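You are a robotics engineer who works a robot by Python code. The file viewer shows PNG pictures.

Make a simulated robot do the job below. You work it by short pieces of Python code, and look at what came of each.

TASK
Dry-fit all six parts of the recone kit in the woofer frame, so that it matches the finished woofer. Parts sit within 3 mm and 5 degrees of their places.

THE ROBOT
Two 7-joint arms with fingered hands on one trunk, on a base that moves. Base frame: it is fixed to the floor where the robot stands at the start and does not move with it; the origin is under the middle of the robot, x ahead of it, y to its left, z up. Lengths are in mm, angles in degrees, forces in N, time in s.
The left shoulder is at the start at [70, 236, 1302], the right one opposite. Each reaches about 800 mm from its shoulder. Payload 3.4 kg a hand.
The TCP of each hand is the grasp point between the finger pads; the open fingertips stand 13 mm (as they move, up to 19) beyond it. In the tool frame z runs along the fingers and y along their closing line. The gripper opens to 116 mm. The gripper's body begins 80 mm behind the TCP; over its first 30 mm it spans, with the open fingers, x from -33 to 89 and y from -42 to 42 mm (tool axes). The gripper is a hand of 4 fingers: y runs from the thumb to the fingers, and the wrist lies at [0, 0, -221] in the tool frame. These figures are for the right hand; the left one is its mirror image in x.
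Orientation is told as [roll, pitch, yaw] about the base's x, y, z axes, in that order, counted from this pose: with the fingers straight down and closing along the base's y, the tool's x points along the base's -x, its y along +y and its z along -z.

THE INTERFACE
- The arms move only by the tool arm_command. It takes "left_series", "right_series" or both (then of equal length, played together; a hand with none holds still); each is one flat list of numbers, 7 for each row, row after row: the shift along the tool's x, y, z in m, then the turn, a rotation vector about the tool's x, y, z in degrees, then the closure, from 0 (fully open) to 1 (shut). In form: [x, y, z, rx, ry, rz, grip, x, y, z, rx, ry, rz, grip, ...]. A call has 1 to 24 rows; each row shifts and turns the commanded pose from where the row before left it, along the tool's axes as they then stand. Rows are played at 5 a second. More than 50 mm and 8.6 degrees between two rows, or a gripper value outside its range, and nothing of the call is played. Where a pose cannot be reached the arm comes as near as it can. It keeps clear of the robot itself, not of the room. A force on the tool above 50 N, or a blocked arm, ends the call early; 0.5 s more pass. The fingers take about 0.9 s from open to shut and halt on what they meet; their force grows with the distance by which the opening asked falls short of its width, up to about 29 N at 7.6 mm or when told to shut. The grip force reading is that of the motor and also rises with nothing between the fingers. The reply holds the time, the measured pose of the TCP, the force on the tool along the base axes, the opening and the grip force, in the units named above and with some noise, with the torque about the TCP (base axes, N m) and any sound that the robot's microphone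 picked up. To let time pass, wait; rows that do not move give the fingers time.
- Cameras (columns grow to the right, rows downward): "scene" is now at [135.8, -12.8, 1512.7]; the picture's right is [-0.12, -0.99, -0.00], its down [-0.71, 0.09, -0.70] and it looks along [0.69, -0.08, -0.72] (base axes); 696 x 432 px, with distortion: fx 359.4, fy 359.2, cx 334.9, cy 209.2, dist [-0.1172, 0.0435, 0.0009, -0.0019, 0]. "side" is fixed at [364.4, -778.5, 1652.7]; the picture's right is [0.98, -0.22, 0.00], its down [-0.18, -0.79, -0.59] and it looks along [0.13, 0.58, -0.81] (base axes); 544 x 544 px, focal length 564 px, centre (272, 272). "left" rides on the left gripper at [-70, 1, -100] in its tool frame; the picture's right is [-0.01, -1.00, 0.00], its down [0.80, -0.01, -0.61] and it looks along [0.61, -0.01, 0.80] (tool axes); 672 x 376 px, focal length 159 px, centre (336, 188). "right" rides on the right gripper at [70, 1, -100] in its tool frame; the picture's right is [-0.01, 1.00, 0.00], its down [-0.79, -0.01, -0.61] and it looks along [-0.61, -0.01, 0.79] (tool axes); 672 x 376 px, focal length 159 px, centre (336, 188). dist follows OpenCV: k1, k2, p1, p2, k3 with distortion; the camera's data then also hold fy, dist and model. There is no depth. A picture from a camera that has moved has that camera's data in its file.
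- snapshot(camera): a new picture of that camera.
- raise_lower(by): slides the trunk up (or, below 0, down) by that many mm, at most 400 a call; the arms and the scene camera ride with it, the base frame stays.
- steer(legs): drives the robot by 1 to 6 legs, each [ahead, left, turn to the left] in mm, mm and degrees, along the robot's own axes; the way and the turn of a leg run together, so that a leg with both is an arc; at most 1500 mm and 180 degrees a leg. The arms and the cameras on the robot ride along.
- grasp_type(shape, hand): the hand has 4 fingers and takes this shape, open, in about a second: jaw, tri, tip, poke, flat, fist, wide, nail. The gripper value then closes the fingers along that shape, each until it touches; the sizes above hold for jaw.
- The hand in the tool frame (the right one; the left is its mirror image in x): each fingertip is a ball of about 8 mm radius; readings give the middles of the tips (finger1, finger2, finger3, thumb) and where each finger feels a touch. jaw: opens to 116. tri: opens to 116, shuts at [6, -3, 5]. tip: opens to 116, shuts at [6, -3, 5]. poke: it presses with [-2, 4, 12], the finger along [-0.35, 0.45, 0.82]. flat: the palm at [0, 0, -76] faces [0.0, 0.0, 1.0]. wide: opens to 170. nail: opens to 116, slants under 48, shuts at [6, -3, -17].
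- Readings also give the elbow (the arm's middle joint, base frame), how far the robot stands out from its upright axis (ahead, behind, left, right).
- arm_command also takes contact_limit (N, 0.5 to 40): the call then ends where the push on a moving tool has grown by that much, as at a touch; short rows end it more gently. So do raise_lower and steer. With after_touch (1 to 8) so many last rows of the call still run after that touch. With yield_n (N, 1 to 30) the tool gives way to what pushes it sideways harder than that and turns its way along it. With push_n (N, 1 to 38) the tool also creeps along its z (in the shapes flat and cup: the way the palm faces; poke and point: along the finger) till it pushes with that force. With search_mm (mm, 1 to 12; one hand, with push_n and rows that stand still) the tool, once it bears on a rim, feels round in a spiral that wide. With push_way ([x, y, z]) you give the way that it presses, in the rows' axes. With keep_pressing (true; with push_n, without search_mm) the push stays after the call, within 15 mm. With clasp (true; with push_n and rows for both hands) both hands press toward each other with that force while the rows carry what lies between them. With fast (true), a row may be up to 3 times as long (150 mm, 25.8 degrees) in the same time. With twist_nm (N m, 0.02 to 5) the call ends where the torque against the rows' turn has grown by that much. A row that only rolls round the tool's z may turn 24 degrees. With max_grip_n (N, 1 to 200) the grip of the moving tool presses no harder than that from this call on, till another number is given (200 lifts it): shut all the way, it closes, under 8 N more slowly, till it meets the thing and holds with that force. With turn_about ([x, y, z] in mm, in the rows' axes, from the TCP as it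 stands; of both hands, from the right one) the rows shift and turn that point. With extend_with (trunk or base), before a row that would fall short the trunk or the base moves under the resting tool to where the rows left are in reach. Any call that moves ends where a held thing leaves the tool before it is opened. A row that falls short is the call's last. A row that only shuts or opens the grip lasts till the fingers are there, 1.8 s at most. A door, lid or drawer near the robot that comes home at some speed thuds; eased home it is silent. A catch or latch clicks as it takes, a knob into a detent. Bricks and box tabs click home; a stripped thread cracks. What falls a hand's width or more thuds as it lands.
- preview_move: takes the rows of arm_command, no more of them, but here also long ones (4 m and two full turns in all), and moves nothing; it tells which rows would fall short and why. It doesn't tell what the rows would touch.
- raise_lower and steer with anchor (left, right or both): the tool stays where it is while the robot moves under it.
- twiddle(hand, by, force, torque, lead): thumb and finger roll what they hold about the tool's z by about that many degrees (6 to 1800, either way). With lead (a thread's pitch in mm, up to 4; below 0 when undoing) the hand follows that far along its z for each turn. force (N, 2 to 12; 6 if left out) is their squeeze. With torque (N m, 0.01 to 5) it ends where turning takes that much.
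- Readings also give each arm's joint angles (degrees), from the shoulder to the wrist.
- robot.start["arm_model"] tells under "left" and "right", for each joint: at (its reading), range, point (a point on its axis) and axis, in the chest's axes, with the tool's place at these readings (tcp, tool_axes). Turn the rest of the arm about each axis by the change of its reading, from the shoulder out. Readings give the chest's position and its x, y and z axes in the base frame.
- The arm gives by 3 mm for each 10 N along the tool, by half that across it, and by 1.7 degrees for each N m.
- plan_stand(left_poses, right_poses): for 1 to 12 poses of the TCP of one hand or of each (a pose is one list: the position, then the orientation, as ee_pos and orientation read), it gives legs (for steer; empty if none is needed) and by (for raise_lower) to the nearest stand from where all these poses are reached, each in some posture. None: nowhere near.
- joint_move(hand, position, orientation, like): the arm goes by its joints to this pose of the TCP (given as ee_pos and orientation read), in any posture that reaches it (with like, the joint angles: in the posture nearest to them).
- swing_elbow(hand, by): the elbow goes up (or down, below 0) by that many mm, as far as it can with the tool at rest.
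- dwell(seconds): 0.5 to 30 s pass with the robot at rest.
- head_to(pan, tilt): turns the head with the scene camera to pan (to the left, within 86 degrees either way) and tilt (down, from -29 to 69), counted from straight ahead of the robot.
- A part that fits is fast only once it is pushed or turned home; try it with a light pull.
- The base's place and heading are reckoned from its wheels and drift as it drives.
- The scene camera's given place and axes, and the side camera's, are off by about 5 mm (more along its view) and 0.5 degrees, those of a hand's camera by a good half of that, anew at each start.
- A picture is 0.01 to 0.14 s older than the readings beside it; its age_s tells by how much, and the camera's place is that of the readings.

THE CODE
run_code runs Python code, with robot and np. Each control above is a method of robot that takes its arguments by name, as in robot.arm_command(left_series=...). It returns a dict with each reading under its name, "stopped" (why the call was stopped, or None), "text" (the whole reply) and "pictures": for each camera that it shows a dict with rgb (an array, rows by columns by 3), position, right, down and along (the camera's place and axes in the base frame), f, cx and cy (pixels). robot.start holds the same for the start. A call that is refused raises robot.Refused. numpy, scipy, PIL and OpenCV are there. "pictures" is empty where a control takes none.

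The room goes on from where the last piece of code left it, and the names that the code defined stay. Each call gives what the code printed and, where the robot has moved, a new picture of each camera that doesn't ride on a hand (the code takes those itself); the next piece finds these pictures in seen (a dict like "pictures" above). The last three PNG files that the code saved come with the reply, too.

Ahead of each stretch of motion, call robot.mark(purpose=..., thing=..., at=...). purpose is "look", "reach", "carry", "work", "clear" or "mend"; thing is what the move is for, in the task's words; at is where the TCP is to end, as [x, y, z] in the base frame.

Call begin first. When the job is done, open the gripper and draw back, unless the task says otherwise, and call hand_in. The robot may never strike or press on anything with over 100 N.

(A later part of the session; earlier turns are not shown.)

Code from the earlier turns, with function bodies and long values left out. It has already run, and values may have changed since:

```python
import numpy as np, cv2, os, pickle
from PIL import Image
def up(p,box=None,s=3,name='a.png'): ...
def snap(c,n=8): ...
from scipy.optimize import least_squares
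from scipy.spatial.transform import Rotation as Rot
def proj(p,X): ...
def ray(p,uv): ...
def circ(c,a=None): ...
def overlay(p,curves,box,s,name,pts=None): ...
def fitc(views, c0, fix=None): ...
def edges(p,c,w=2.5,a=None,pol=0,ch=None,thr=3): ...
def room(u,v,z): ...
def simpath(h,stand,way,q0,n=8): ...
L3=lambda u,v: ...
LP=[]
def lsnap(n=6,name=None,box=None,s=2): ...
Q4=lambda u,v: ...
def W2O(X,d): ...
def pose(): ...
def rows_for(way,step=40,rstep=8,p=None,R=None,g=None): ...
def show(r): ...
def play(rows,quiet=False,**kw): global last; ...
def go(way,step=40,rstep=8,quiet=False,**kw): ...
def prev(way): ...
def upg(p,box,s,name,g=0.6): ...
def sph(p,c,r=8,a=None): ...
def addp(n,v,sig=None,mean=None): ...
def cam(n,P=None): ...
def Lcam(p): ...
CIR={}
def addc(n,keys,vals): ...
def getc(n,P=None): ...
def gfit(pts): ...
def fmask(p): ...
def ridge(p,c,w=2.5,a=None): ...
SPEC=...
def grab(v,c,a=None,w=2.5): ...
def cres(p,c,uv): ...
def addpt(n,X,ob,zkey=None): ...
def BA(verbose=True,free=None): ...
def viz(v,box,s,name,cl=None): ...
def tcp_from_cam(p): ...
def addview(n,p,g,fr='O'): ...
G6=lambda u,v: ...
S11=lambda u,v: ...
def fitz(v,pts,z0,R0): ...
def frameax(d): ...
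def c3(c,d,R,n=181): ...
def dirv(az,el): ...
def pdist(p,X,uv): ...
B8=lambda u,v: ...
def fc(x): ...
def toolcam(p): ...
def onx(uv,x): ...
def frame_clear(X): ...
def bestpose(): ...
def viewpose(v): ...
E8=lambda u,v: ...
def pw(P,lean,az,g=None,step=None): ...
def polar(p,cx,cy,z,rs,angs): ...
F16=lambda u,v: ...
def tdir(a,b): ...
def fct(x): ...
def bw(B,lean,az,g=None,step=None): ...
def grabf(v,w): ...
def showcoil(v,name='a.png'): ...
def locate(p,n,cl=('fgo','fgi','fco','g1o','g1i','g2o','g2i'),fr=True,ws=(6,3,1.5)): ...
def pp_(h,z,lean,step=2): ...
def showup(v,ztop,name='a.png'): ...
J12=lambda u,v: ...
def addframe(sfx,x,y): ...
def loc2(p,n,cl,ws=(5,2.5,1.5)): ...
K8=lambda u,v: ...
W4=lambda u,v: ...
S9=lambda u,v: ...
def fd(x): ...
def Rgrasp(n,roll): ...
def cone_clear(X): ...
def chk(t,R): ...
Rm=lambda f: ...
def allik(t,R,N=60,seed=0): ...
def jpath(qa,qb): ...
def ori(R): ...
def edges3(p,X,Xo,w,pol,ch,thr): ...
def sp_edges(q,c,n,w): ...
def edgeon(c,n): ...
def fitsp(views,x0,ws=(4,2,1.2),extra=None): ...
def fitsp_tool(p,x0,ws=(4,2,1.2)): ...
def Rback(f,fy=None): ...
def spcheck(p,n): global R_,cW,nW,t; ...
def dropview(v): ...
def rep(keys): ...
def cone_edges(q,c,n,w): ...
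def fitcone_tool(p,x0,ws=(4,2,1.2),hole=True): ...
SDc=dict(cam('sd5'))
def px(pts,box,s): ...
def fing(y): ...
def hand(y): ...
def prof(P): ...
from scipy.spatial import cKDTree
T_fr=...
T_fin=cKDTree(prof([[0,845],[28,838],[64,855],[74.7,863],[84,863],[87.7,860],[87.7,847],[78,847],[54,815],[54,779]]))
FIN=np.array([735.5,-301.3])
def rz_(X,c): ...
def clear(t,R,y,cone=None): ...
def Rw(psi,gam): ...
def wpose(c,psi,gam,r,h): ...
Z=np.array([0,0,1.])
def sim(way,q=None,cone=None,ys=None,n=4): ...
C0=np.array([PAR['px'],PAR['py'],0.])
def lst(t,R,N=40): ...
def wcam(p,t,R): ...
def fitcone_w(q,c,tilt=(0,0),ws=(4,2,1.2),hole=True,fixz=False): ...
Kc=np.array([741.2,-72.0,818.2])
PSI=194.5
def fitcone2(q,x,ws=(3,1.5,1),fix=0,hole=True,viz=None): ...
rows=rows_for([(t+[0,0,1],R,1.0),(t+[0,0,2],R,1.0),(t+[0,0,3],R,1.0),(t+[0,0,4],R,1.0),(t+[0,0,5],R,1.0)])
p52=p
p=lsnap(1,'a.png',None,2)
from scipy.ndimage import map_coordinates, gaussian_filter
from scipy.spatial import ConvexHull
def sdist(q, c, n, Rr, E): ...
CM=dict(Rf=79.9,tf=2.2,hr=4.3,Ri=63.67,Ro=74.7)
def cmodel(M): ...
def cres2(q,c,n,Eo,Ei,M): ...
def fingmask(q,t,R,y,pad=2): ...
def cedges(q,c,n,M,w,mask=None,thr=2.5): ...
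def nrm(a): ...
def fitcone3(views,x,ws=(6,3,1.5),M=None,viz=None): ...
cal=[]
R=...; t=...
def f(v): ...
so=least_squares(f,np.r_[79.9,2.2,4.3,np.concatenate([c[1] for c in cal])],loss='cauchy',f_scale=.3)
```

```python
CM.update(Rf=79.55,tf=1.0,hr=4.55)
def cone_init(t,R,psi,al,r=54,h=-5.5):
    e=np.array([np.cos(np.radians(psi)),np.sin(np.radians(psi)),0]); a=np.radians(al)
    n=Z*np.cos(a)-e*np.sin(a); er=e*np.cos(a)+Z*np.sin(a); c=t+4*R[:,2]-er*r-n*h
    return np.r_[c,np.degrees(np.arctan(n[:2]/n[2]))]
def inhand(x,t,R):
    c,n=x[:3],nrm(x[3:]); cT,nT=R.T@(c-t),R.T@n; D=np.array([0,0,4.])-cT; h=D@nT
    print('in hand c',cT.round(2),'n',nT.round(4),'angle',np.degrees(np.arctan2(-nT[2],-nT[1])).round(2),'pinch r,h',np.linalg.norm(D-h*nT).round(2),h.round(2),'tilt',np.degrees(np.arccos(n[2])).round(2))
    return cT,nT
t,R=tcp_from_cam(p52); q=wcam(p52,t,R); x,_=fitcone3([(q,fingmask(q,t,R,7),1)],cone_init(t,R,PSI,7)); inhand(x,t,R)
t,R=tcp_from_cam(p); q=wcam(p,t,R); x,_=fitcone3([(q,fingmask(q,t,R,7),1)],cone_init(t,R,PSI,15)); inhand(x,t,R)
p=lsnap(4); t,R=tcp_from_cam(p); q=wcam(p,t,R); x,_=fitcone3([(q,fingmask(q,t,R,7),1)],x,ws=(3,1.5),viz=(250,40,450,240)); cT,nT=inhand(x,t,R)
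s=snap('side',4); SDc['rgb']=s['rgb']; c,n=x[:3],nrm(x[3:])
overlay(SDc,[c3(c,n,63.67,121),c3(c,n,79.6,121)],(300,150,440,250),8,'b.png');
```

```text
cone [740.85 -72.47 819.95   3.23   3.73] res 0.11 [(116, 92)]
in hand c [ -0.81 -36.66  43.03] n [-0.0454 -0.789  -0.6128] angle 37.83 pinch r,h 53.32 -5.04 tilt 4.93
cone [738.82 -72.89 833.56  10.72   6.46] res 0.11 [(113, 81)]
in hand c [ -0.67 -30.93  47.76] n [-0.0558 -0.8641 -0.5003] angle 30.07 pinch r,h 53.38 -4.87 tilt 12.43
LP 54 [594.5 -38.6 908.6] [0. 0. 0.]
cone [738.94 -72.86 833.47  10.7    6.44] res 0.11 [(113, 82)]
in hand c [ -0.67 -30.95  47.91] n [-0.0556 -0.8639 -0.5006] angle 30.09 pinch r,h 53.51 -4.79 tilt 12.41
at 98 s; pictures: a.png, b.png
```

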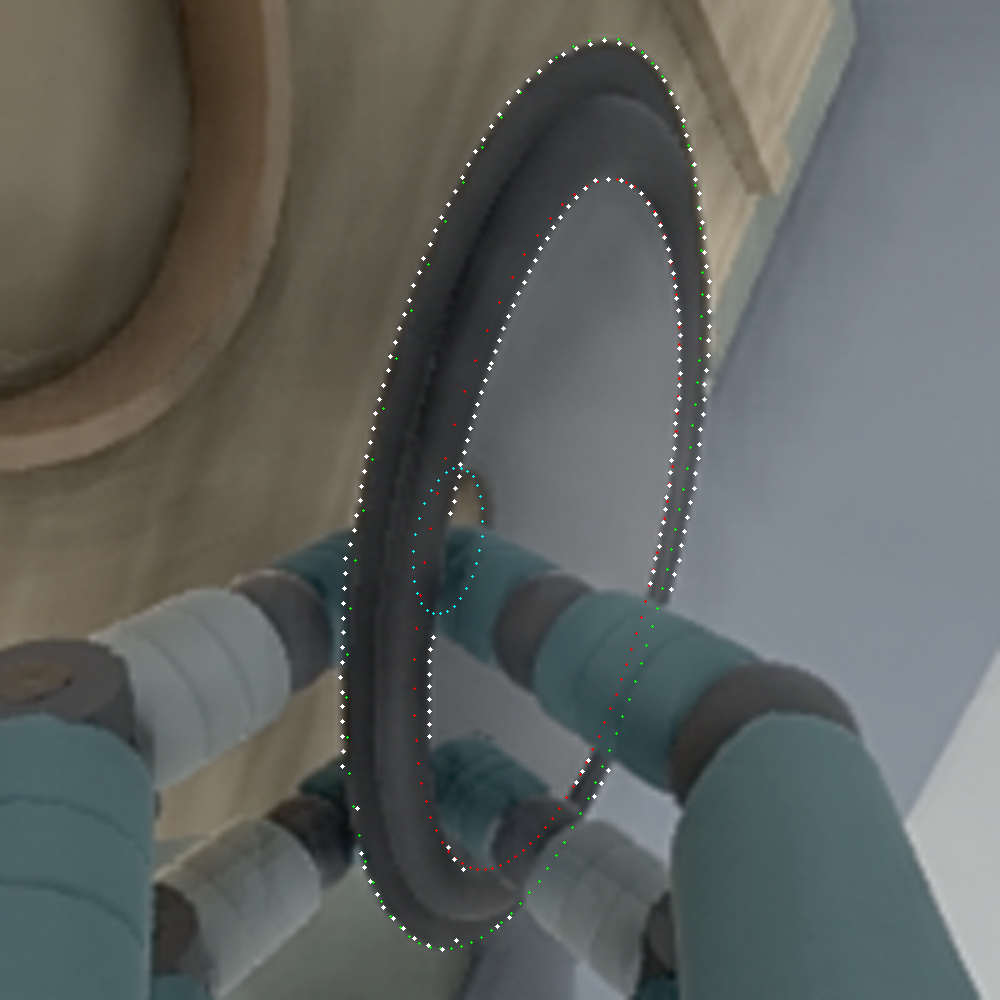

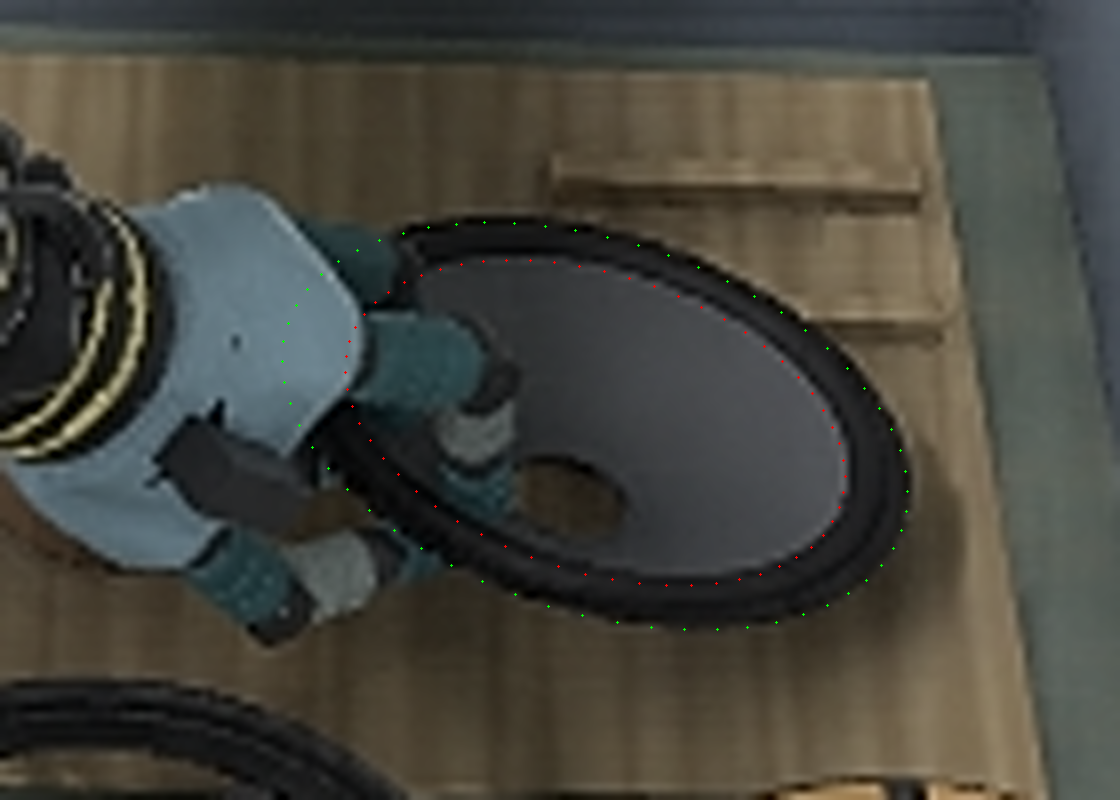

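```python
PS2=150.
def edir(a): return np.array([np.cos(np.radians(a)),np.sin(np.radians(a)),0])
def hand_for(cT,nT,psi,al,Re=83.3,ze=854.3,lat=0):
    e=edir(psi); a=np.radians(al); n=Z*np.cos(a)-e*np.sin(a); er=e*np.cos(a)+Z*np.sin(a)
    c=C0-e*Re+Z*ze+er*79.6+n*1.0+np.cross(Z,e)*lat
    eT=np.array([0,0,4.])-cT; eT-=nT*(eT@nT); eT/=np.linalg.norm(eT)
    R=np.c_[er,np.cross(n,er),n]@np.c_[eT,np.cross(nT,eT),nT].T
    return c-R@cT,R,c,n
for al in(9,10,11,12,13):
    t,R,c,n=hand_for(cT,nT,PS2,al); print(al,t.round(1),np.round(ori(R),1),clear(t,R,7),'neck',(c-32.2*n-C0).round(1))
tP,RP,cP,nP=hand_for(cT,nT,PS2,11.5)
t,R=bestpose()
Rm=R@Rot.from_rotvec(Rot.from_matrix(R.T@RP).as_rotvec()*.08).as_matrix()
way=[(t+[-4,-4,45],R,1.0,25),(t+[-22,-16,72],Rm,1.0,35),(tP+[0,0,42],RP,1.0,35),(tP+[0,0,14],RP,1.0,15)]
sim(way)
# clearance of the cone and the hand on the way
def conepts(c,n): return np.concatenate([c3(c+n*h,n,R_,37) for R_,h in[(79.6,-1),(64,-2),(48,-12),(33,-22),(18,-32.2)]])
pk,Rk=t,R
for w in way:
    rv=Rot.from_matrix(Rk.T@w[1]).as_rotvec()
    for f in np.linspace(0,1,5)[1:]:
        pp_=pk+(w[0]-pk)*f; RR=Rk@Rot.from_rotvec(rv*f).as_matrix(); X=conepts(pp_+RR@cT,RR@nT); c_=clear(pp_,RR,7)
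        print(pp_.round(),'cone-frame',T_fr.query(rz_(X,C0))[0].min().round(1),'cone-fin',T_fin.query(rz_(X,FIN))[0].min().round(1),'minz',X[:,2].min().round(),c_['frame'],c_['fin'])
    pk,Rk=w[0],w[1]
rows=rows_for(way,p=t,R=R); print(len(rows),robot.preview_move(left_series=[float(x) for r_ in rows for x in r_])['text'])
```

```text
9 [ 524.8 -211.2  873.9] [-50.9  -3.1  59.1] {'frame': (-3.3, 'lo'), 'fin': (124.9, 'up'), 'ring': (163.7, 'cam'), 'z': 855.9, 'v': 39, 'u': 582} neck [ -0.2   0.1 835.9]
10 [ 525.1 -211.4  876.3] [-49.9  -3.1  59. ] {'frame': (-0.3, 'lo'), 'fin': (124.8, 'up'), 'ring': (165.3, 'lo'), 'z': 858.9, 'v': 39, 'u': 583} neck [ -0.4   0.3 837.4]
11 [ 525.5 -211.6  878.6] [-48.9  -3.   59. ] {'frame': (2.6, 'lo'), 'fin': (124.6, 'up'), 'ring': (166.2, 'lo'), 'z': 861.3, 'v': 39, 'u': 583} neck [ -0.7   0.4 838.9]
12 [ 525.8 -211.8  880.9] [-47.9  -3.   58.9] {'frame': (5.5, 'lo'), 'fin': (124.5, 'up'), 'ring': (167.1, 'lo'), 'z': 863.7, 'v': 38, 'u': 583} neck [ -0.9   0.5 840.3]
13 [ 526.3 -212.   883.3] [-46.9  -3.   58.9] {'frame': (8.3, 'lo'), 'fin': (124.4, 'up'), 'ring': (168.1, 'lo'), 'z': 866.0, 'v': 38, 'u': 584} neck [ -1.1   0.6 841.8]
0 [681. -91. 888.] q [ 26.  68. -89. 115. -15. -71. -56.] err 0.0 elbow uv [ 442.  212. 1238.] wr [ 522. -132. 1036.]
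1 [ 663. -103.  915.] q [ 26.  72. -89. 123. -17. -74. -59.] err 0.0 elbow uv [ 434.  220. 1253.] wr [ 501. -134. 1063.]
2 [ 526. -212.  922.] q [  19.   71. -104.  133.  -48.  -65.  -77.] err 0.0 elbow uv [ 417.  219. 1241.] wr [ 380. -133. 1069.]
3 [ 526. -212.  894.] q [  18.   67. -104.  126.  -49.  -64.  -74.] err 0.0 elbow uv [ 420.  210. 1224.] wr [ 380. -133. 1041.]
[684. -88. 854.] cone-frame 69.8 cone-fin 61.7 minz 810.0 (26.6, 'body') (105.0, 'lo')
[683. -89. 865.] cone-frame 69.5 cone-fin 60.8 minz 821.0 (32.0, 'lo') (104.3, 'lo')
[682. -90. 877.] cone-frame 70.9 cone-fin 61.6 minz 832.0 (36.1, 'lo') (104.0, 'lo')
[681. -91. 888.] cone-frame 74.1 cone-fin 64.3 minz 843.0 (40.3, 'lo') (104.7, 'lo')
[676. -94. 895.] cone-frame 72.4 cone-fin 63.7 minz 850.0 (40.3, 'lo') (104.4, 'lo')
[672. -97. 901.] cone-frame 71.8 cone-fin 63.6 minz 857.0 (41.5, 'lo') (104.8, 'lo')
[ 667. -100.  908.] cone-frame 72.3 cone-fin 64.7 minz 864.0 (44.0, 'lo') (105.7, 'lo')
[ 663. -103.  915.] cone-frame 73.9 cone-fin 66.4 minz 871.0 (47.5, 'lo') (107.2, 'lo')
[ 629. -130.  917.] cone-frame 46.7 cone-fin 44.1 minz 873.0 (41.6, 'lo') (102.2, 'lo')
[ 594. -157.  918.] cone-frame 18.4 cone-fin 33.7 minz 875.0 (43.6, 'lo') (105.9, 'up')
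[ 560. -184.  920.] cone-frame 23.1 cone-fin 32.0 minz 876.0 (44.5, 'lo') (119.5, 'up')
[ 526. -212.  922.] cone-frame 36.3 cone-fin 35.1 minz 878.0 (46.0, 'lo') (137.9, 'up')
[ 526. -212.  915.] cone-frame 29.3 cone-fin 28.5 minz 871.0 (39.0, 'lo') (134.9, 'up')
[ 526. -212.  908.] cone-frame 22.3 cone-fin 22.2 minz 864.0 (32.0, 'lo') (132.2, 'up')
[ 526. -212.  901.] cone-frame 15.3 cone-fin 16.4 minz 857.0 (25.0, 'lo') (129.8, 'up')
[ 526. -212.  894.] cone-frame 8.3 cone-fin 10.9 minz 850.0 (18.0, 'lo') (127.7, 'up')
11 every row is in reach
left fingertips at the last pose, as now bent (base frame): [[534.0, -193.0, 886.0], [515.0, -226.0, 885.0], [522.0, -231.0, 896.0], [541.0, -198.0, 896.0]]
at 98 s; pictures: scene, side
```

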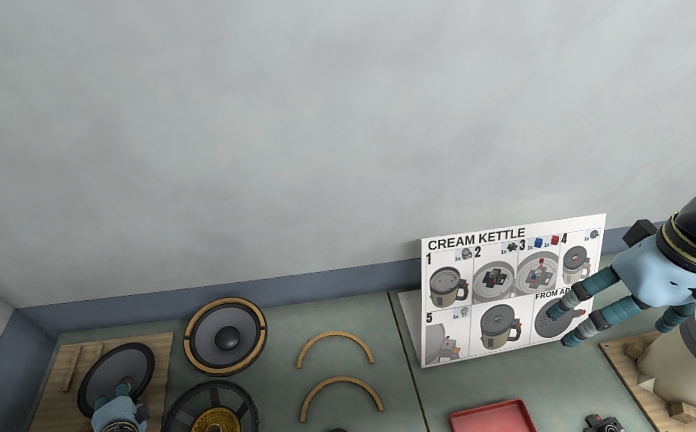

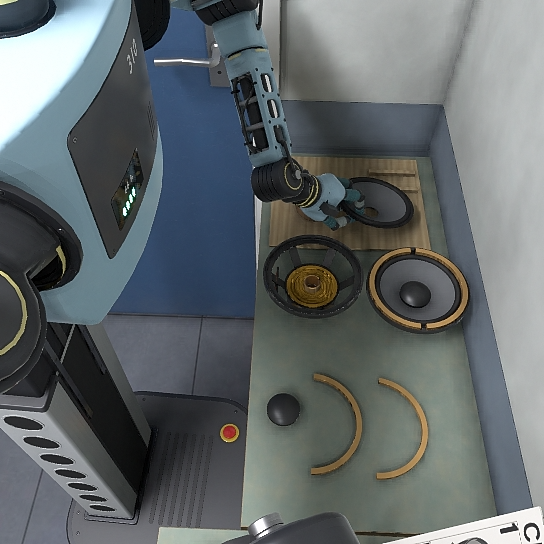

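```python
way[-1]=(tP+[0,0,18],RP,1.0,15)
way[1]=(t+[-22,-16,76],Rm,1.0,35); way[2]=(tP+[0,0,44],RP,1.0,35)
robot.mark(purpose='carry',thing='cone',at=[float(x) for x in tP])
play(rows_for(way,p=t,R=R))
p=lsnap(4,'a.png',None,2)
s=snap('side',6); upg(s,(250,220,380,330),8,'b.png',.8)
```

```text
stopped None
time 100.7
left_ee_pos [528.2, -210.3, 899.2]
left_orientation [-48.2, -3.1, 59.2]
left_wrist_force [-0.2, 0.3, -0.8]
left_wrist_torque [0.01, -0.01, 0.0]
left_width 0.0
left_grasp_force 6.7
left_fingertips [[-19.4, 7.9, 4.2], [19.0, 7.4, 3.4], [18.8, -7.8, 3.1], [-18.6, -5.1, 4.4]]
left_joint angles [18.0, 67.8, -103.7, 126.6, -49.4, -63.5, -73.8]
elbow uv [ 421.  209. 1232.] chest [214.3, -329.0, 1357.4]
>> left_touch: [[-18.1, 2.1, 4.5], [16.6, 1.3, 4.0], [19.5, -1.1, 3.7], [-19.1, 0.0, 4.0]]
>> left joints allow a turn about the tool's z of: [100.0, -250.0]
LP 55 [ 498.3 -116.1  968.4] [0. 0. 0.]
at 101 s; pictures: scene, side, a.png, b.png
```

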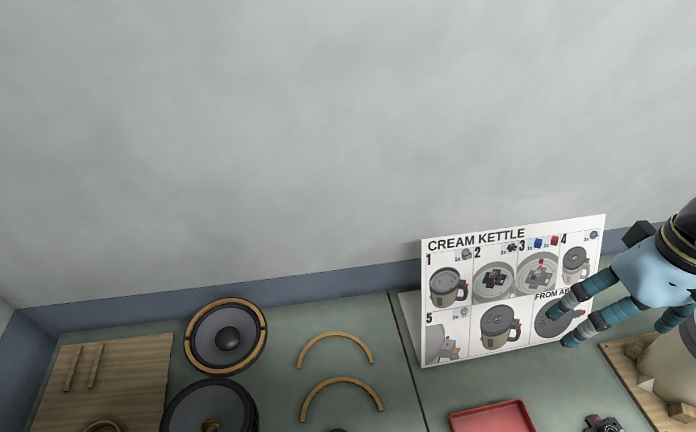

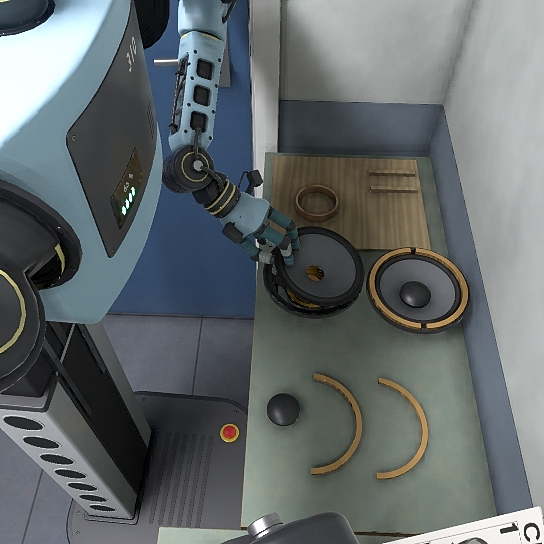

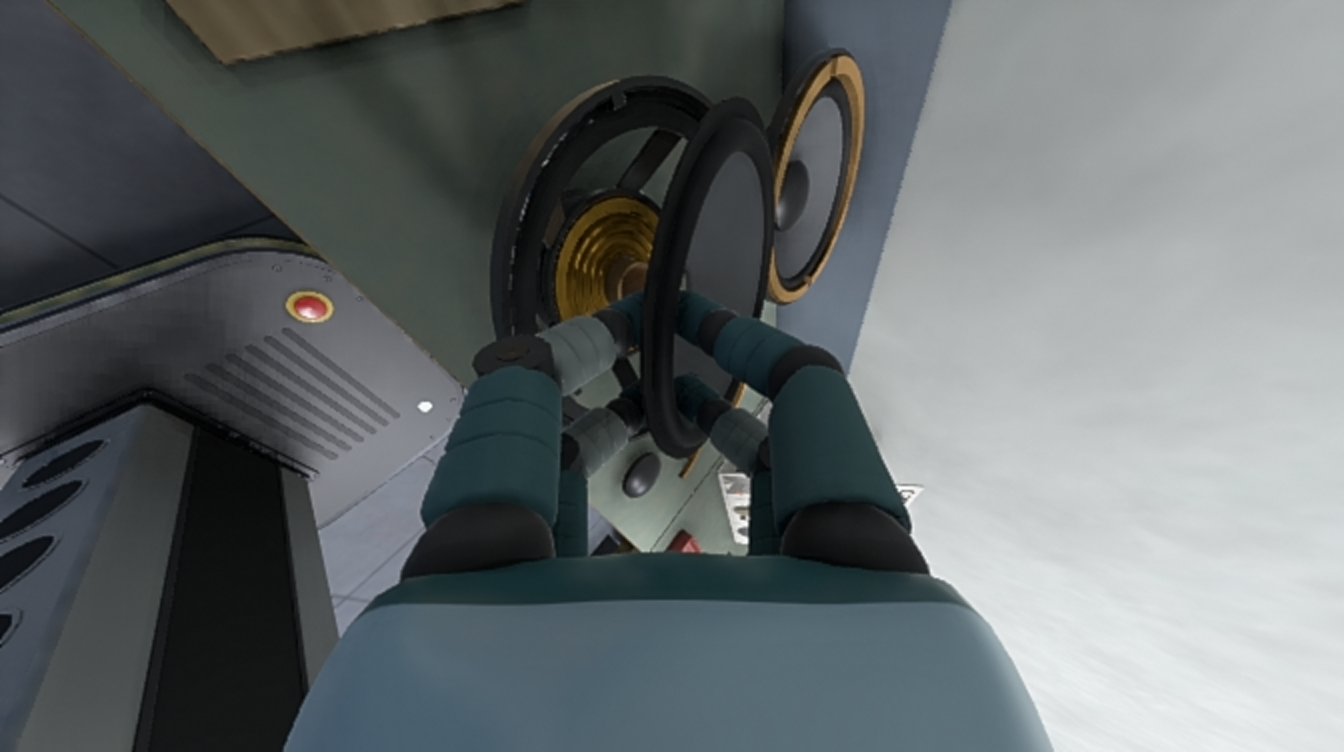

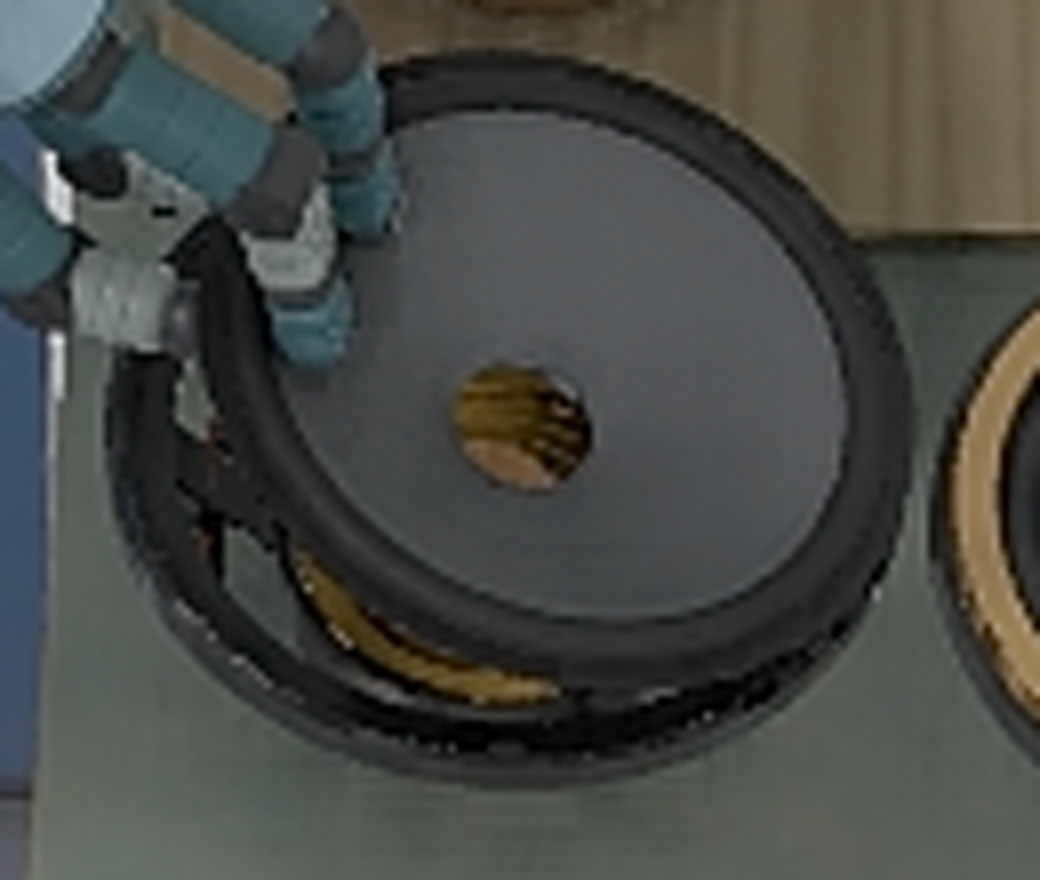

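```python
p55=p
print({k:getc(k).round(2).tolist() for k in CIR})
t,R=bestpose(); q=wcam(p,t,R)
x,_=fitcone3([(q,fingmask(q,t,R,7),1)],np.r_[t+R@cT,np.degrees(np.arctan((R@nT)[:2]/(R@nT)[2]))],ws=(3,1.5)); cT,nT=inhand(x,t,R)
q2=dict(q); q2['rgb']=(255*(q['rgb']/255.)**.55).astype(np.uint8)
cc=lambda z,R_: circ([C0[0],C0[1],z,R_],np.arange(0,360,2.))
overlay(q2,[circ(getc('rin2')),cc(860,87.7),cc(847,87.7),cc(821.9,46),circ(getc('fgo')),circ(getc('fco'))],(235,20,445,190),6,'a.png')
up(q2,(235,20,375,180),7,'b.png')
upg(LP[36],(190,0,480,260),4,'c.png',.55)
```

```text
{'fgo': [735.51, -301.34, 863.1, 83.25], 'fgi': [735.51, -301.34, 863.1, 74.69], 'fco': [735.51, -301.34, 855.26, 63.67], 'kci': [743.71, -69.35, 818.22, 63.67], 'kco': [743.71, -69.35, 817.97, 79.94], 'kh': [743.71, -69.35, 788.82, 15.16], 'spo': [633.66, 82.68, 789.9, 45.62], 'sph': [633.66, 82.68, 789.54, 15.42], 'coo': [741.04, 46.35, 824.47, 15.12], 'coi': [741.04, 46.35, 824.47, 12.86], 'gap': [569.76, -237.05, 808.52, 12.99], 'rim': [569.76, -237.05, 858.5, 87.5], 'rin': [569.76, -237.05, 850.4, 73.05], 'seat': [569.76, -237.05, 821.89, 49.91], 'g1o': [504.38, -465.42, 788.28, 83.25], 'g1i': [504.38, -465.42, 788.28, 74.69], 'g2o': [603.91, -494.45, 788.28, 83.25], 'g2i': [603.91, -494.45, 788.28, 74.69], 'rin2': [567.56, -234.22, 850.4, 73.05], 'seat2': [567.56, -234.22, 821.89, 49.91], 'rim2': [567.56, -234.22, 858.5, 87.5], 'ct2o': [567.56, -234.22, 833.55, 15.3], 'ct2i': [567.56, -234.22, 833.55, 12.86], 'spr': [633.66, 82.68, 788.86, 39.22]}
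cone [ 577.24 -238.63  888.09   12.17   -6.96] res 0.11 [(98, 78)]
in hand c [ -0.6  -29.22  49.09] n [-0.0584 -0.8829 -0.4659] angle 27.82 pinch r,h 53.52 -4.83 tilt 13.92
at 101 s; pictures: a.png, b.png, c.png
```

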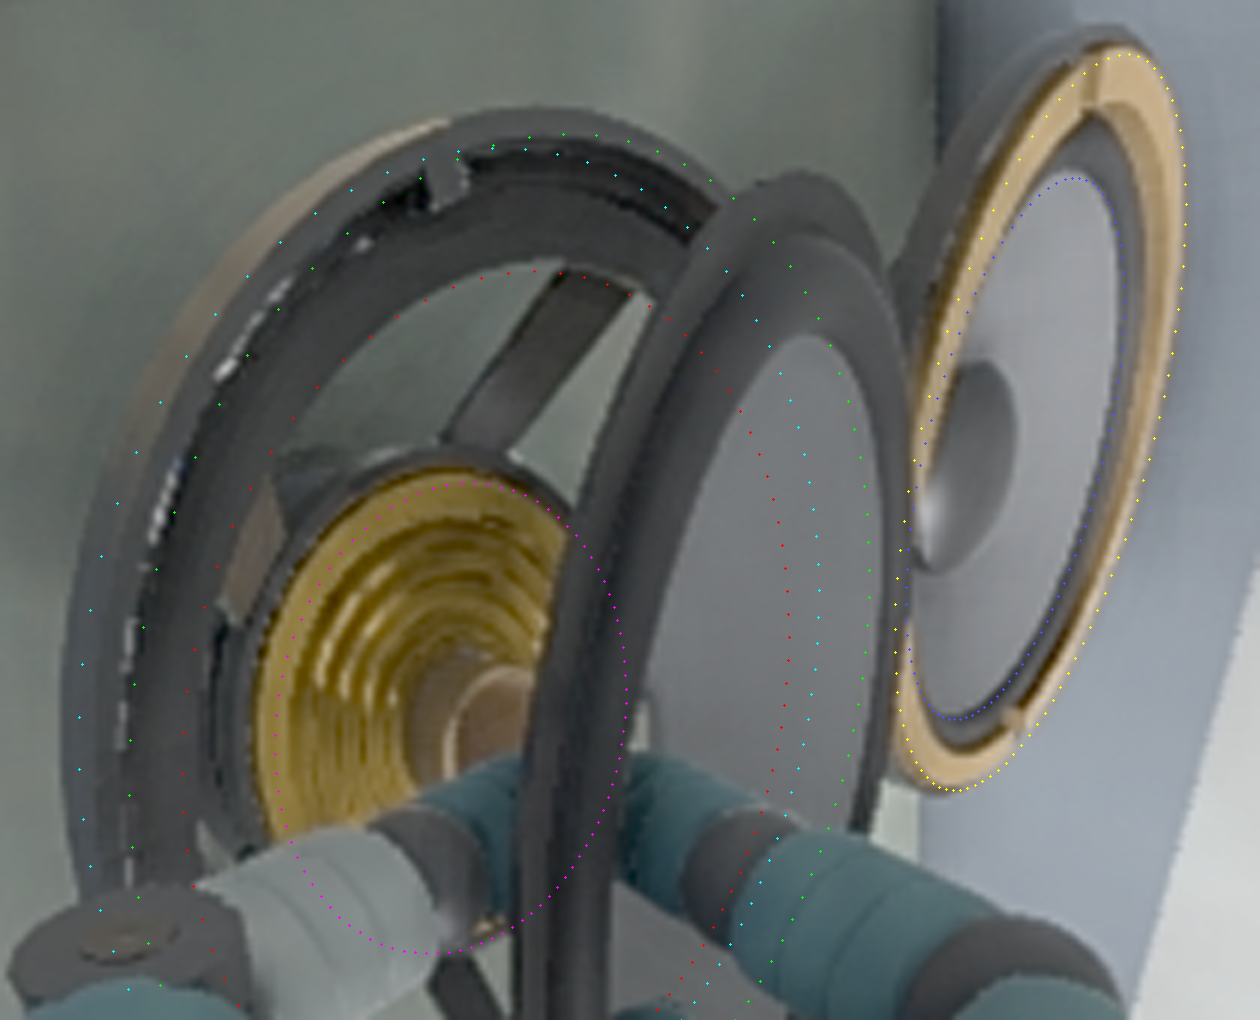

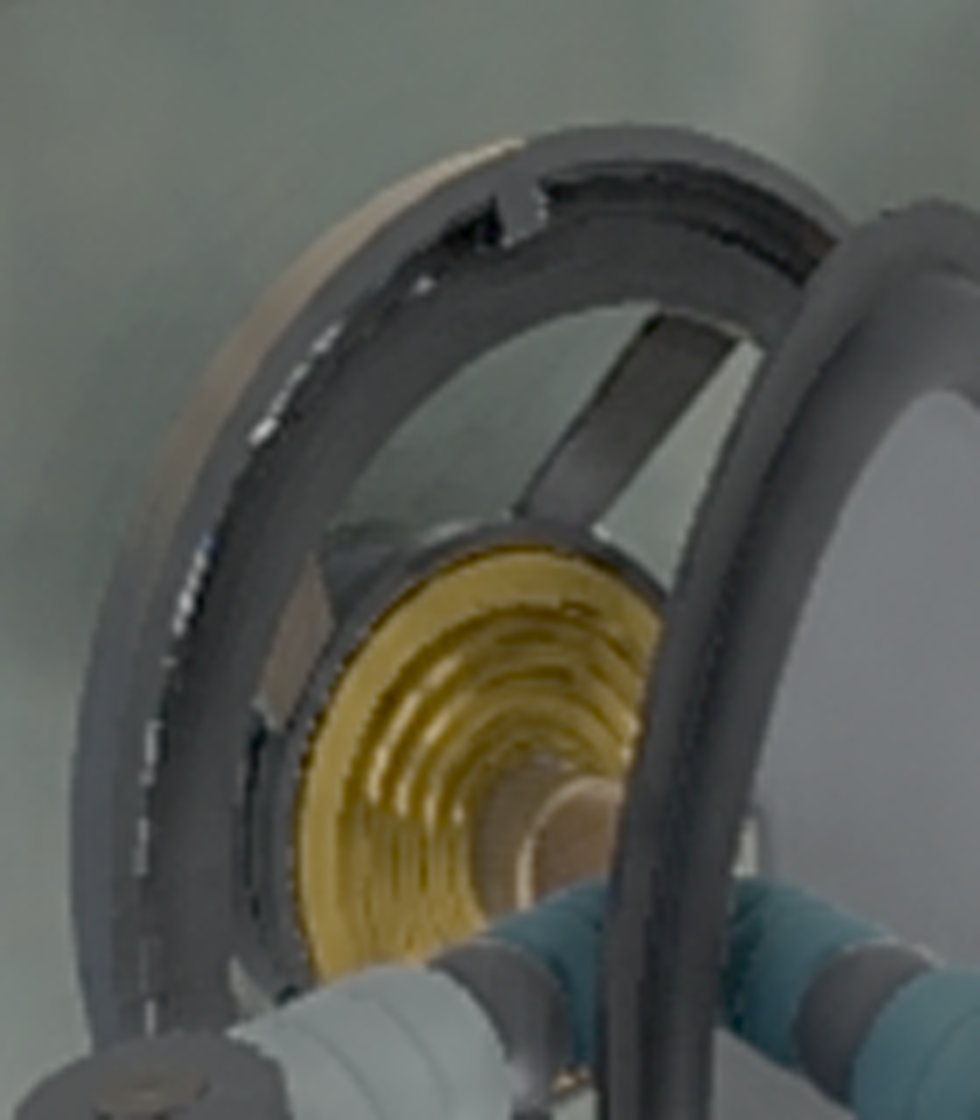

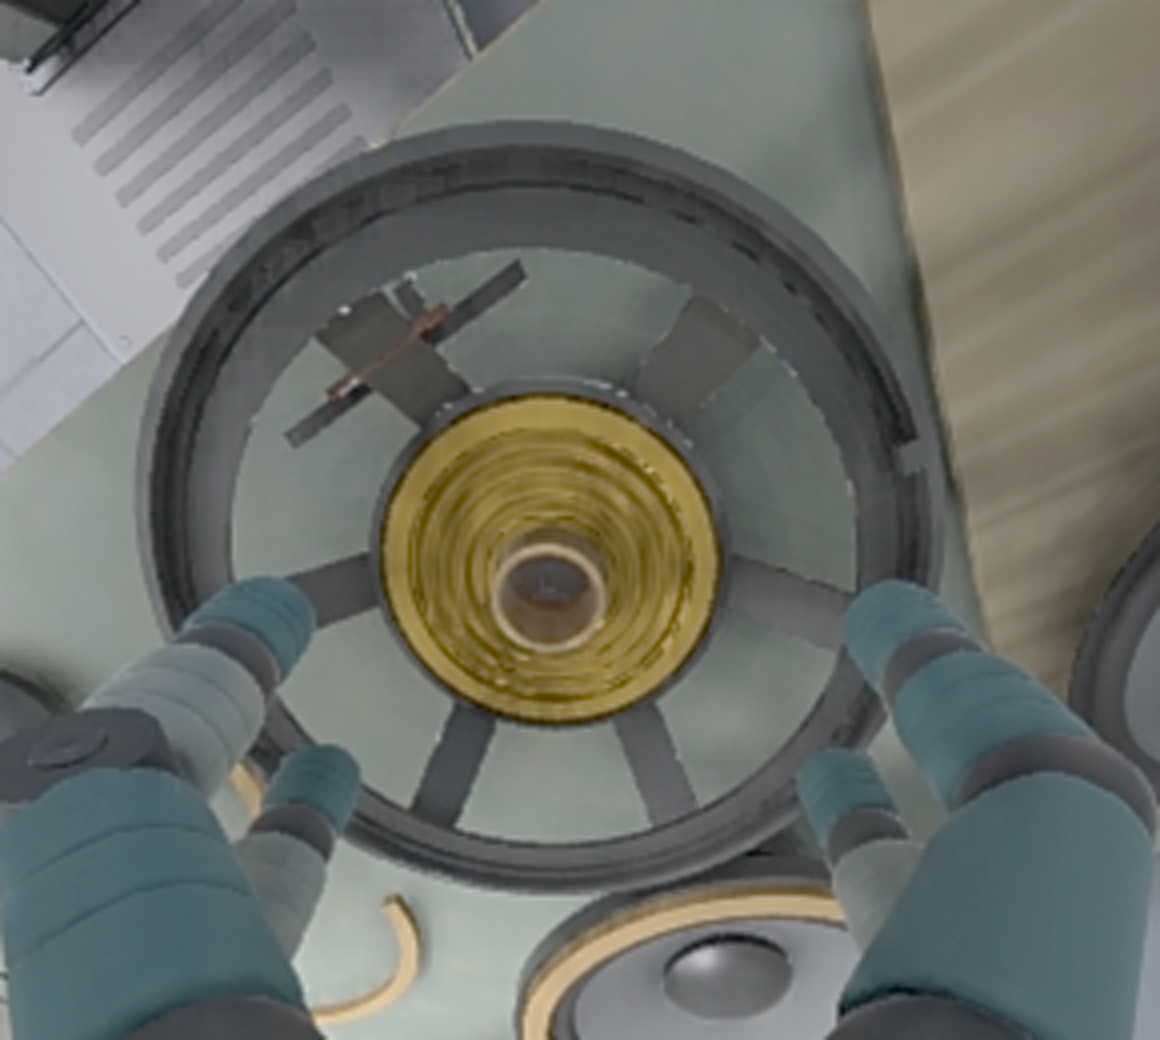

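```python
def fullmask(q,t,R,y,cone=None,pad=2):
    S_,L_=hand(y); m=np.zeros(q['rgb'].shape[:2],np.uint8); X=t+S_[:,:3]@R.T
    for x_,r_,l in zip(X,S_[:,3],L_):
        if l in('up','lo'):
            uv=proj(q,x_[None])[0]; dep=(x_-q['position'])@q['along']
            if dep>15: cv2.circle(m,(int(uv[0]),int(uv[1])),int(1.1*r_*q['f']/dep+pad),1,-1)
    m[270:,120:550]=1
    if cone is not None:
        c,n=cone; P=np.concatenate([proj(q,c3(c+n*h,n,R_,91)) for R_,h in[(79.6,0),(69,4.6),(18,-32)]]); H_=np.zeros_like(m)
        cv2.fillConvexPoly(H_,P[ConvexHull(P).vertices].round().astype(np.int32),1); m|=cv2.dilate(H_,np.ones((5,5),np.uint8))
    return m>0
def mk(E,m): 
    E=np.array(E).reshape(-1,2); return E[~m[np.clip(E[:,1].round().astype(int),0,m.shape[0]-1),np.clip(E[:,0].round().astype(int),0,m.shape[1]-1)]]
def gam_(q,g=.6):
    q=dict(q); q['rgb']=255*(q['rgb']/255.)**g; return q
print(SPEC)
# radial profiles in p36 / p31 about the frame axis
def polarprof(q,z,az,rr=np.arange(68,94,.25)):
    g=(255*(q['rgb']/255.)**.6).mean(2); out=[]
    for a in az:
        uv=proj(q,C0+edir(a)*rr[:,None]+Z*z); out.append(map_coordinates(g,[uv[:,1],uv[:,0]],order=3))
    return np.array(out)
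ims=[]
for v in('p36','p31','p19' ):
    q=cam(v); A=polarprof(q,855,np.arange(0,360,1.)).T[::-1]; ims.append(A); ims.append(np.full((4,360),255.))
    print(v,q['position'].round(1),(q['position']-C0).round(1))
im=np.clip((np.vstack(ims)-40)*2,0,255).astype(np.uint8); Image.fromarray(cv2.resize(im,None,fx=4,fy=3,interpolation=cv2.INTER_CUBIC)).save('a.png')
```

```text
{'fgo': (-1, [0.6, 0.4, -0.3], 12), 'fgi': (1, [0.6, 0.4, -0.3], 12), 'fco': (-1, None, 6), 'kci': (-1, None, 6), 'kco': (1, None, 6), 'kh': (-1, [1, 0, -0.7], 5), 'spo': (-1, [0.7, 0.3, -1], 8), 'sph': (1, [0.7, 0.3, -1], 8), 'coo': (-1, None, 6), 'coi': (1, None, 6), 'rim': (1, None, 4), 'rin': (-1, None, 4), 'seat': (1, None, 4), 'g1o': (-1, [1, 0, -0.5], 10), 'g1i': (1, [1, 0, -0.5], 10), 'g2o': (-1, [1, 0, -0.5], 10), 'g2i': (1, [1, 0, -0.5], 10), 'rin2': (-1, None, 4), 'seat2': (1, None, 4), 'rim2': (1, None, 4), 'ct2o': (-1, [1, 0, -0.5], 8), 'ct2i': (1, None, 6)}
p36 [ 523.1 -178.6  992.2] [-46.7  58.4 992.2]
p31 [ 520.2 -183.9  950.4] [-49.5  53.1 950.4]
p19 [ 599.9 -274.4  992.5] [ 30.2 -37.3 992.5]
at 101 s; pictures: a.png
```

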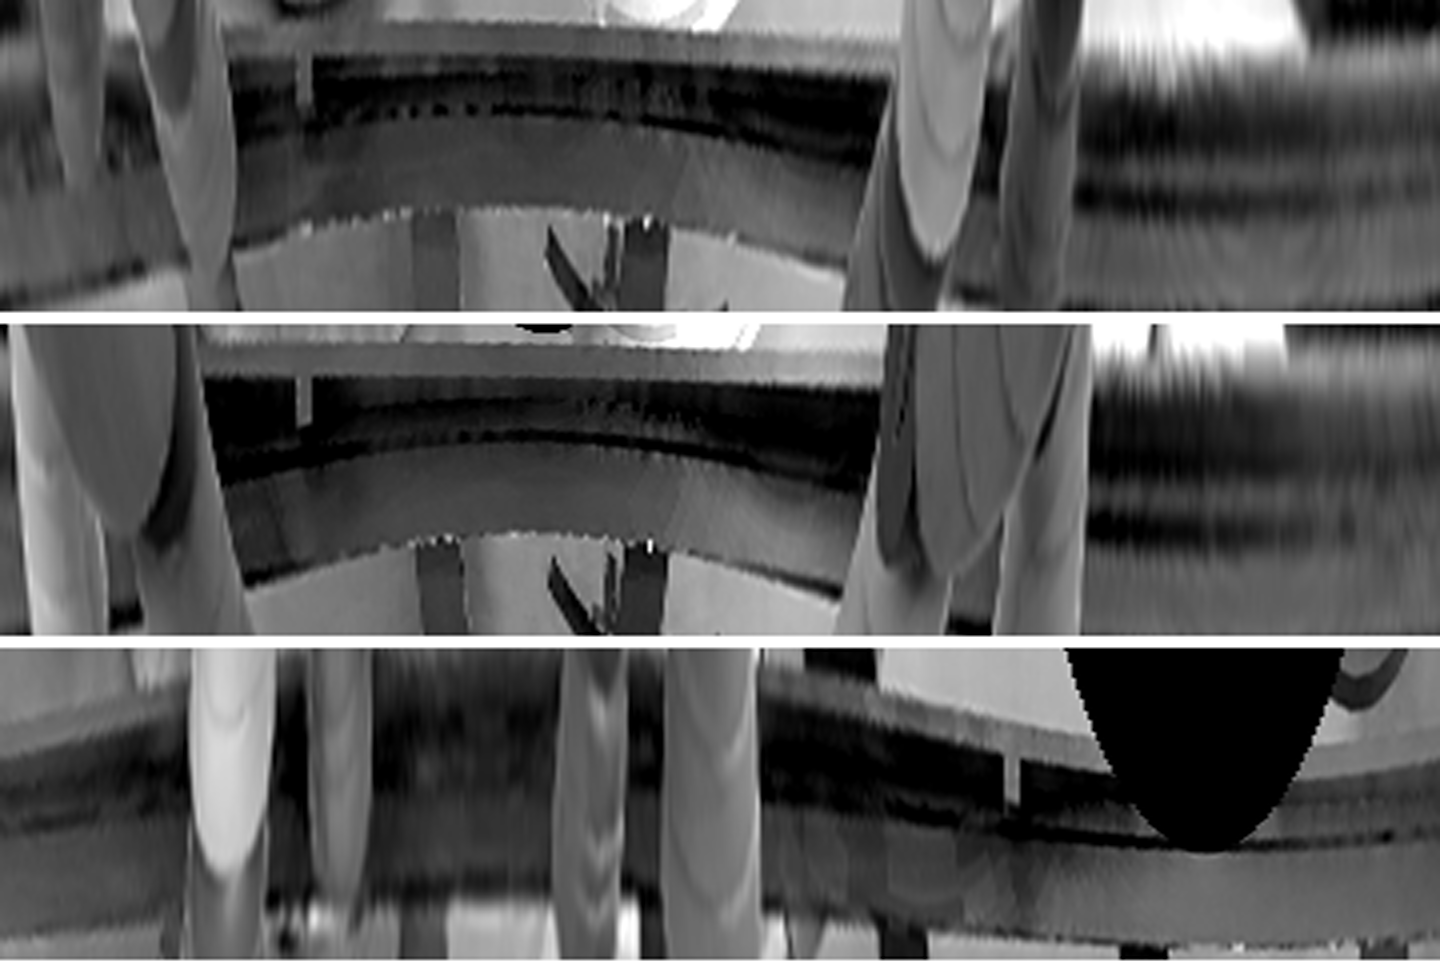

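```python
print(CIR['rin2'],CIR['ct2o'])
C0=np.r_[getc('rin2')[:2],0]; print(C0)
ims=[]
for v in('p36','p31','p19' ):
    q=cam(v); A=polarprof(q,855,np.arange(0,360,1.),np.arange(66,92,.25)).T[::-1]; ims.append(A); ims.append(np.full((4,360),255.))
im=np.clip((np.vstack(ims)-40)*2,0,255).astype(np.uint8); Image.fromarray(cv2.resize(im,None,fx=4,fy=3,interpolation=cv2.INTER_CUBIC)).save('a.png')
```

```text
['px2', 'py2', 'riz', 'rir'] ['px2', 'py2', 'ctz', 'cto']
[ 567.56254956 -234.21557042    0.        ]
at 101 s; pictures: a.png
```

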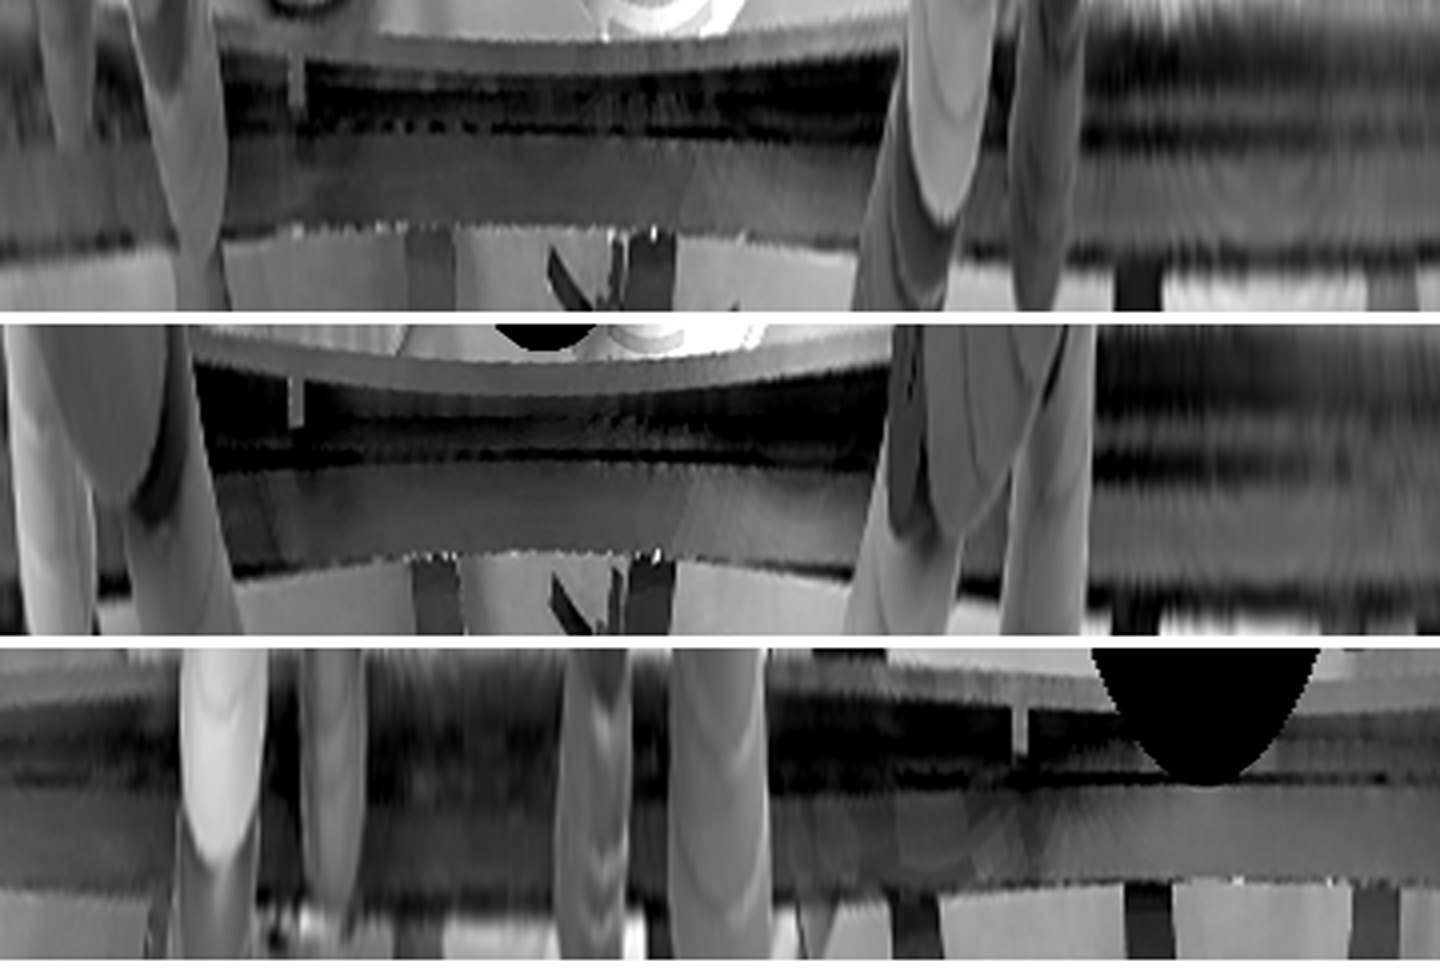

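```python
T_fr=cKDTree(prof([[46.4,817.4],[50.3,817.4],[73.1,850],[73.1,853.8],[80.6,853.8],[81.2,855],[84,855],[85.3,859.8],[88,859.8],[88,850],[78,850],[54,815],[54,779]]))
YB=[.7,.3,-1]
# spider rim radius/height and lip edge from the located views
obsS=[]; obsL=[]
for v in('p36','p37'):
    q=cam(v); m=fmask(q)
    c=[C0[0],C0[1],821,45.6]
    for w in(3,1.5):
        e=mk(edges(q,c,w,np.arange(0,360,5.),-1,YB,6),m)
    obsS.append((q,e))
cs_,e_=fitc(obsS[:1],[C0[0],C0[1],821,45.6],{}); print('spider',cs_,e_,len(obsS[0][1]))
cs2,e_=fitc(obsS[:1],[C0[0],C0[1],821,45.6],{3:45.6}); print('spider',cs2,e_)
def azs(q,half,opp=False):
    a0=np.degrees(np.arctan2(*(q['position']-C0)[1::-1]))+(180 if opp else 0); return a0+np.arange(-half,half+.1,3.)
for v in('p36','p31','p19'):
    q=cam(v); obsL.append((q,mk(edges(gam_(q),[C0[0],C0[1],859.8,88],1.2,azs(q,75),1,None,2.5),fmask(q))))
print('lip',fitc(obsL,[C0[0],C0[1],859.8,88],{0:C0[0],1:C0[1]}),[len(o[1]) for o in obsL])
```

```text
spider [ 565.8 -232.   828.8   44. ] 0.09 72
spider [ 567.4 -234.   822.7   45.6] 0.09
lip (array([ 567.6, -234.2,  859.3,   87.9]), 0.28) [40, 49, 31]
at 101 s; pictures: none, as the robot has not moved
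```

```python
def locF(p,y,inh=None,specs=None,ws=(3,1.5,1),viz=None,t0=None,sig=(1.2,.3)):
    t0,R0=(tcp_from_cam(p) if t0 is None else t0); x=np.zeros(6)
    P=lambda x:(t0+x[:3],Rot.from_rotvec(np.radians(x[3:])).as_matrix()@R0)
    for w in ws:
        t,R=P(x); q=wcam(p,t,R); m=fullmask(q,t,R,y,None if inh is None else (t+R@inh[0],R@inh[1])); qg=gam_(q)
        Es=[]
        for c,a,pol,chn,thr,wt in specs(q):
            e=edges(qg,c,w,a,pol,chn,thr); e=mk(e,m) if len(e) else np.zeros((0,2))
            if len(e)>2: Es.append((np.array(c,float),e,wt))
        def f(x):
            q=wcam(p,*P(x)); return np.concatenate([sdist(q,c[:3],Z,c[3],e)*wt/(.25*max(1,np.sqrt(len(e)/10))) for c,e,wt in Es]+[x[:3]/sig[0],x[3:]/sig[1]])
        so=least_squares(f,x,loss='soft_l1'); x=so.x
    t,R=P(x); q=wcam(p,t,R); sg=np.sqrt(np.diag(np.linalg.inv(so.jac.T@so.jac)))
    print('loc',x.round(2),sg.round(2),[(round(c[3]),len(e),round(float(np.median(sdist(q,c[:3],Z,c[3],e))),2),round(float(np.median(np.abs(sdist(q,c[:3],Z,c[3],e)))),2)) for c,e,_ in Es])
    if viz:
        q2=dict(q); q2['rgb']=gam_(q,.55)['rgb'].astype(np.uint8); overlay(q2,[circ(c,np.arange(0,360,2.)) for c,e,_ in Es],viz[0],viz[1],'a.png',pts=np.concatenate([e for c,e,_ in Es]))
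    return t,R
A360=np.arange(0,360,3.)
def specsA(q):
    d=q['position']-C0; rc=np.hypot(d[0],d[1]); half=np.degrees(np.arccos(min(1,88/rc)))
    S_=[([*C0[:2],859.5,87.95],azs(q,178-half-6,True),1,None,2.5,1),([*C0[:2],853.5,73.05],azs(q,45),-1,None,2.5,.5),([*C0[:2],821.9,45.9],azs(q,60),-1,YB,6,1),
        (getc('fgo'),A360,-1,[.6,.4,-.3],10,.7),(getc('fco'),A360,-1,None,5,.7),([*C0[:2],850.4,73.05],azs(q,105,True),-1,None,2.5,1)]
    return S_
t,R=locF(p,7,(cT,nT),specsA,viz=((235,20,445,190),6))
c,n=t+R@cT,R@nT; print(t,'cone',c.round(2),'neck-C0',(c-32.2*n-C0).round(2),np.degrees(np.arccos(n[2])))
SDc['rgb']=s['rgb']; xs,_=fitcone3([(SDc,fullmask(SDc,t,R,7)&(np.arange(544)[:,None]<268),1)],np.r_[c,np.degrees(np.arctan(n[:2]/n[2]))],ws=(1.5,1)); print('side neck',(xs[:3]-32.2*nrm(xs[3:])-C0).round(2), np.degrees(np.arctan(n[:2]/n[2])))
```

```text
loc [-1.12  0.38  2.1  -0.44  0.24  0.02] [0.25 0.18 0.37 0.14 0.1  0.07] [(88, 9, 0.0, 0.11), (73, 15, -0.53, 0.53), (46, 32, 0.17, 0.17), (83, 98, 0.27, 0.29), (64, 87, -0.05, 0.27)]
[ 527.6276301  -211.1575431   900.77363496] cone [ 576.35 -238.97  889.97] neck-C0 [  1.94  -1.17 858.71] 13.866698220388734
cone [ 575.85 -240.91  890.23   11.72   -6.99] res 0.1 [(65, 68)]
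side neck [  1.79  -2.86 858.93] [12.35197409 -6.53888074]
at 101 s; pictures: a.png
```

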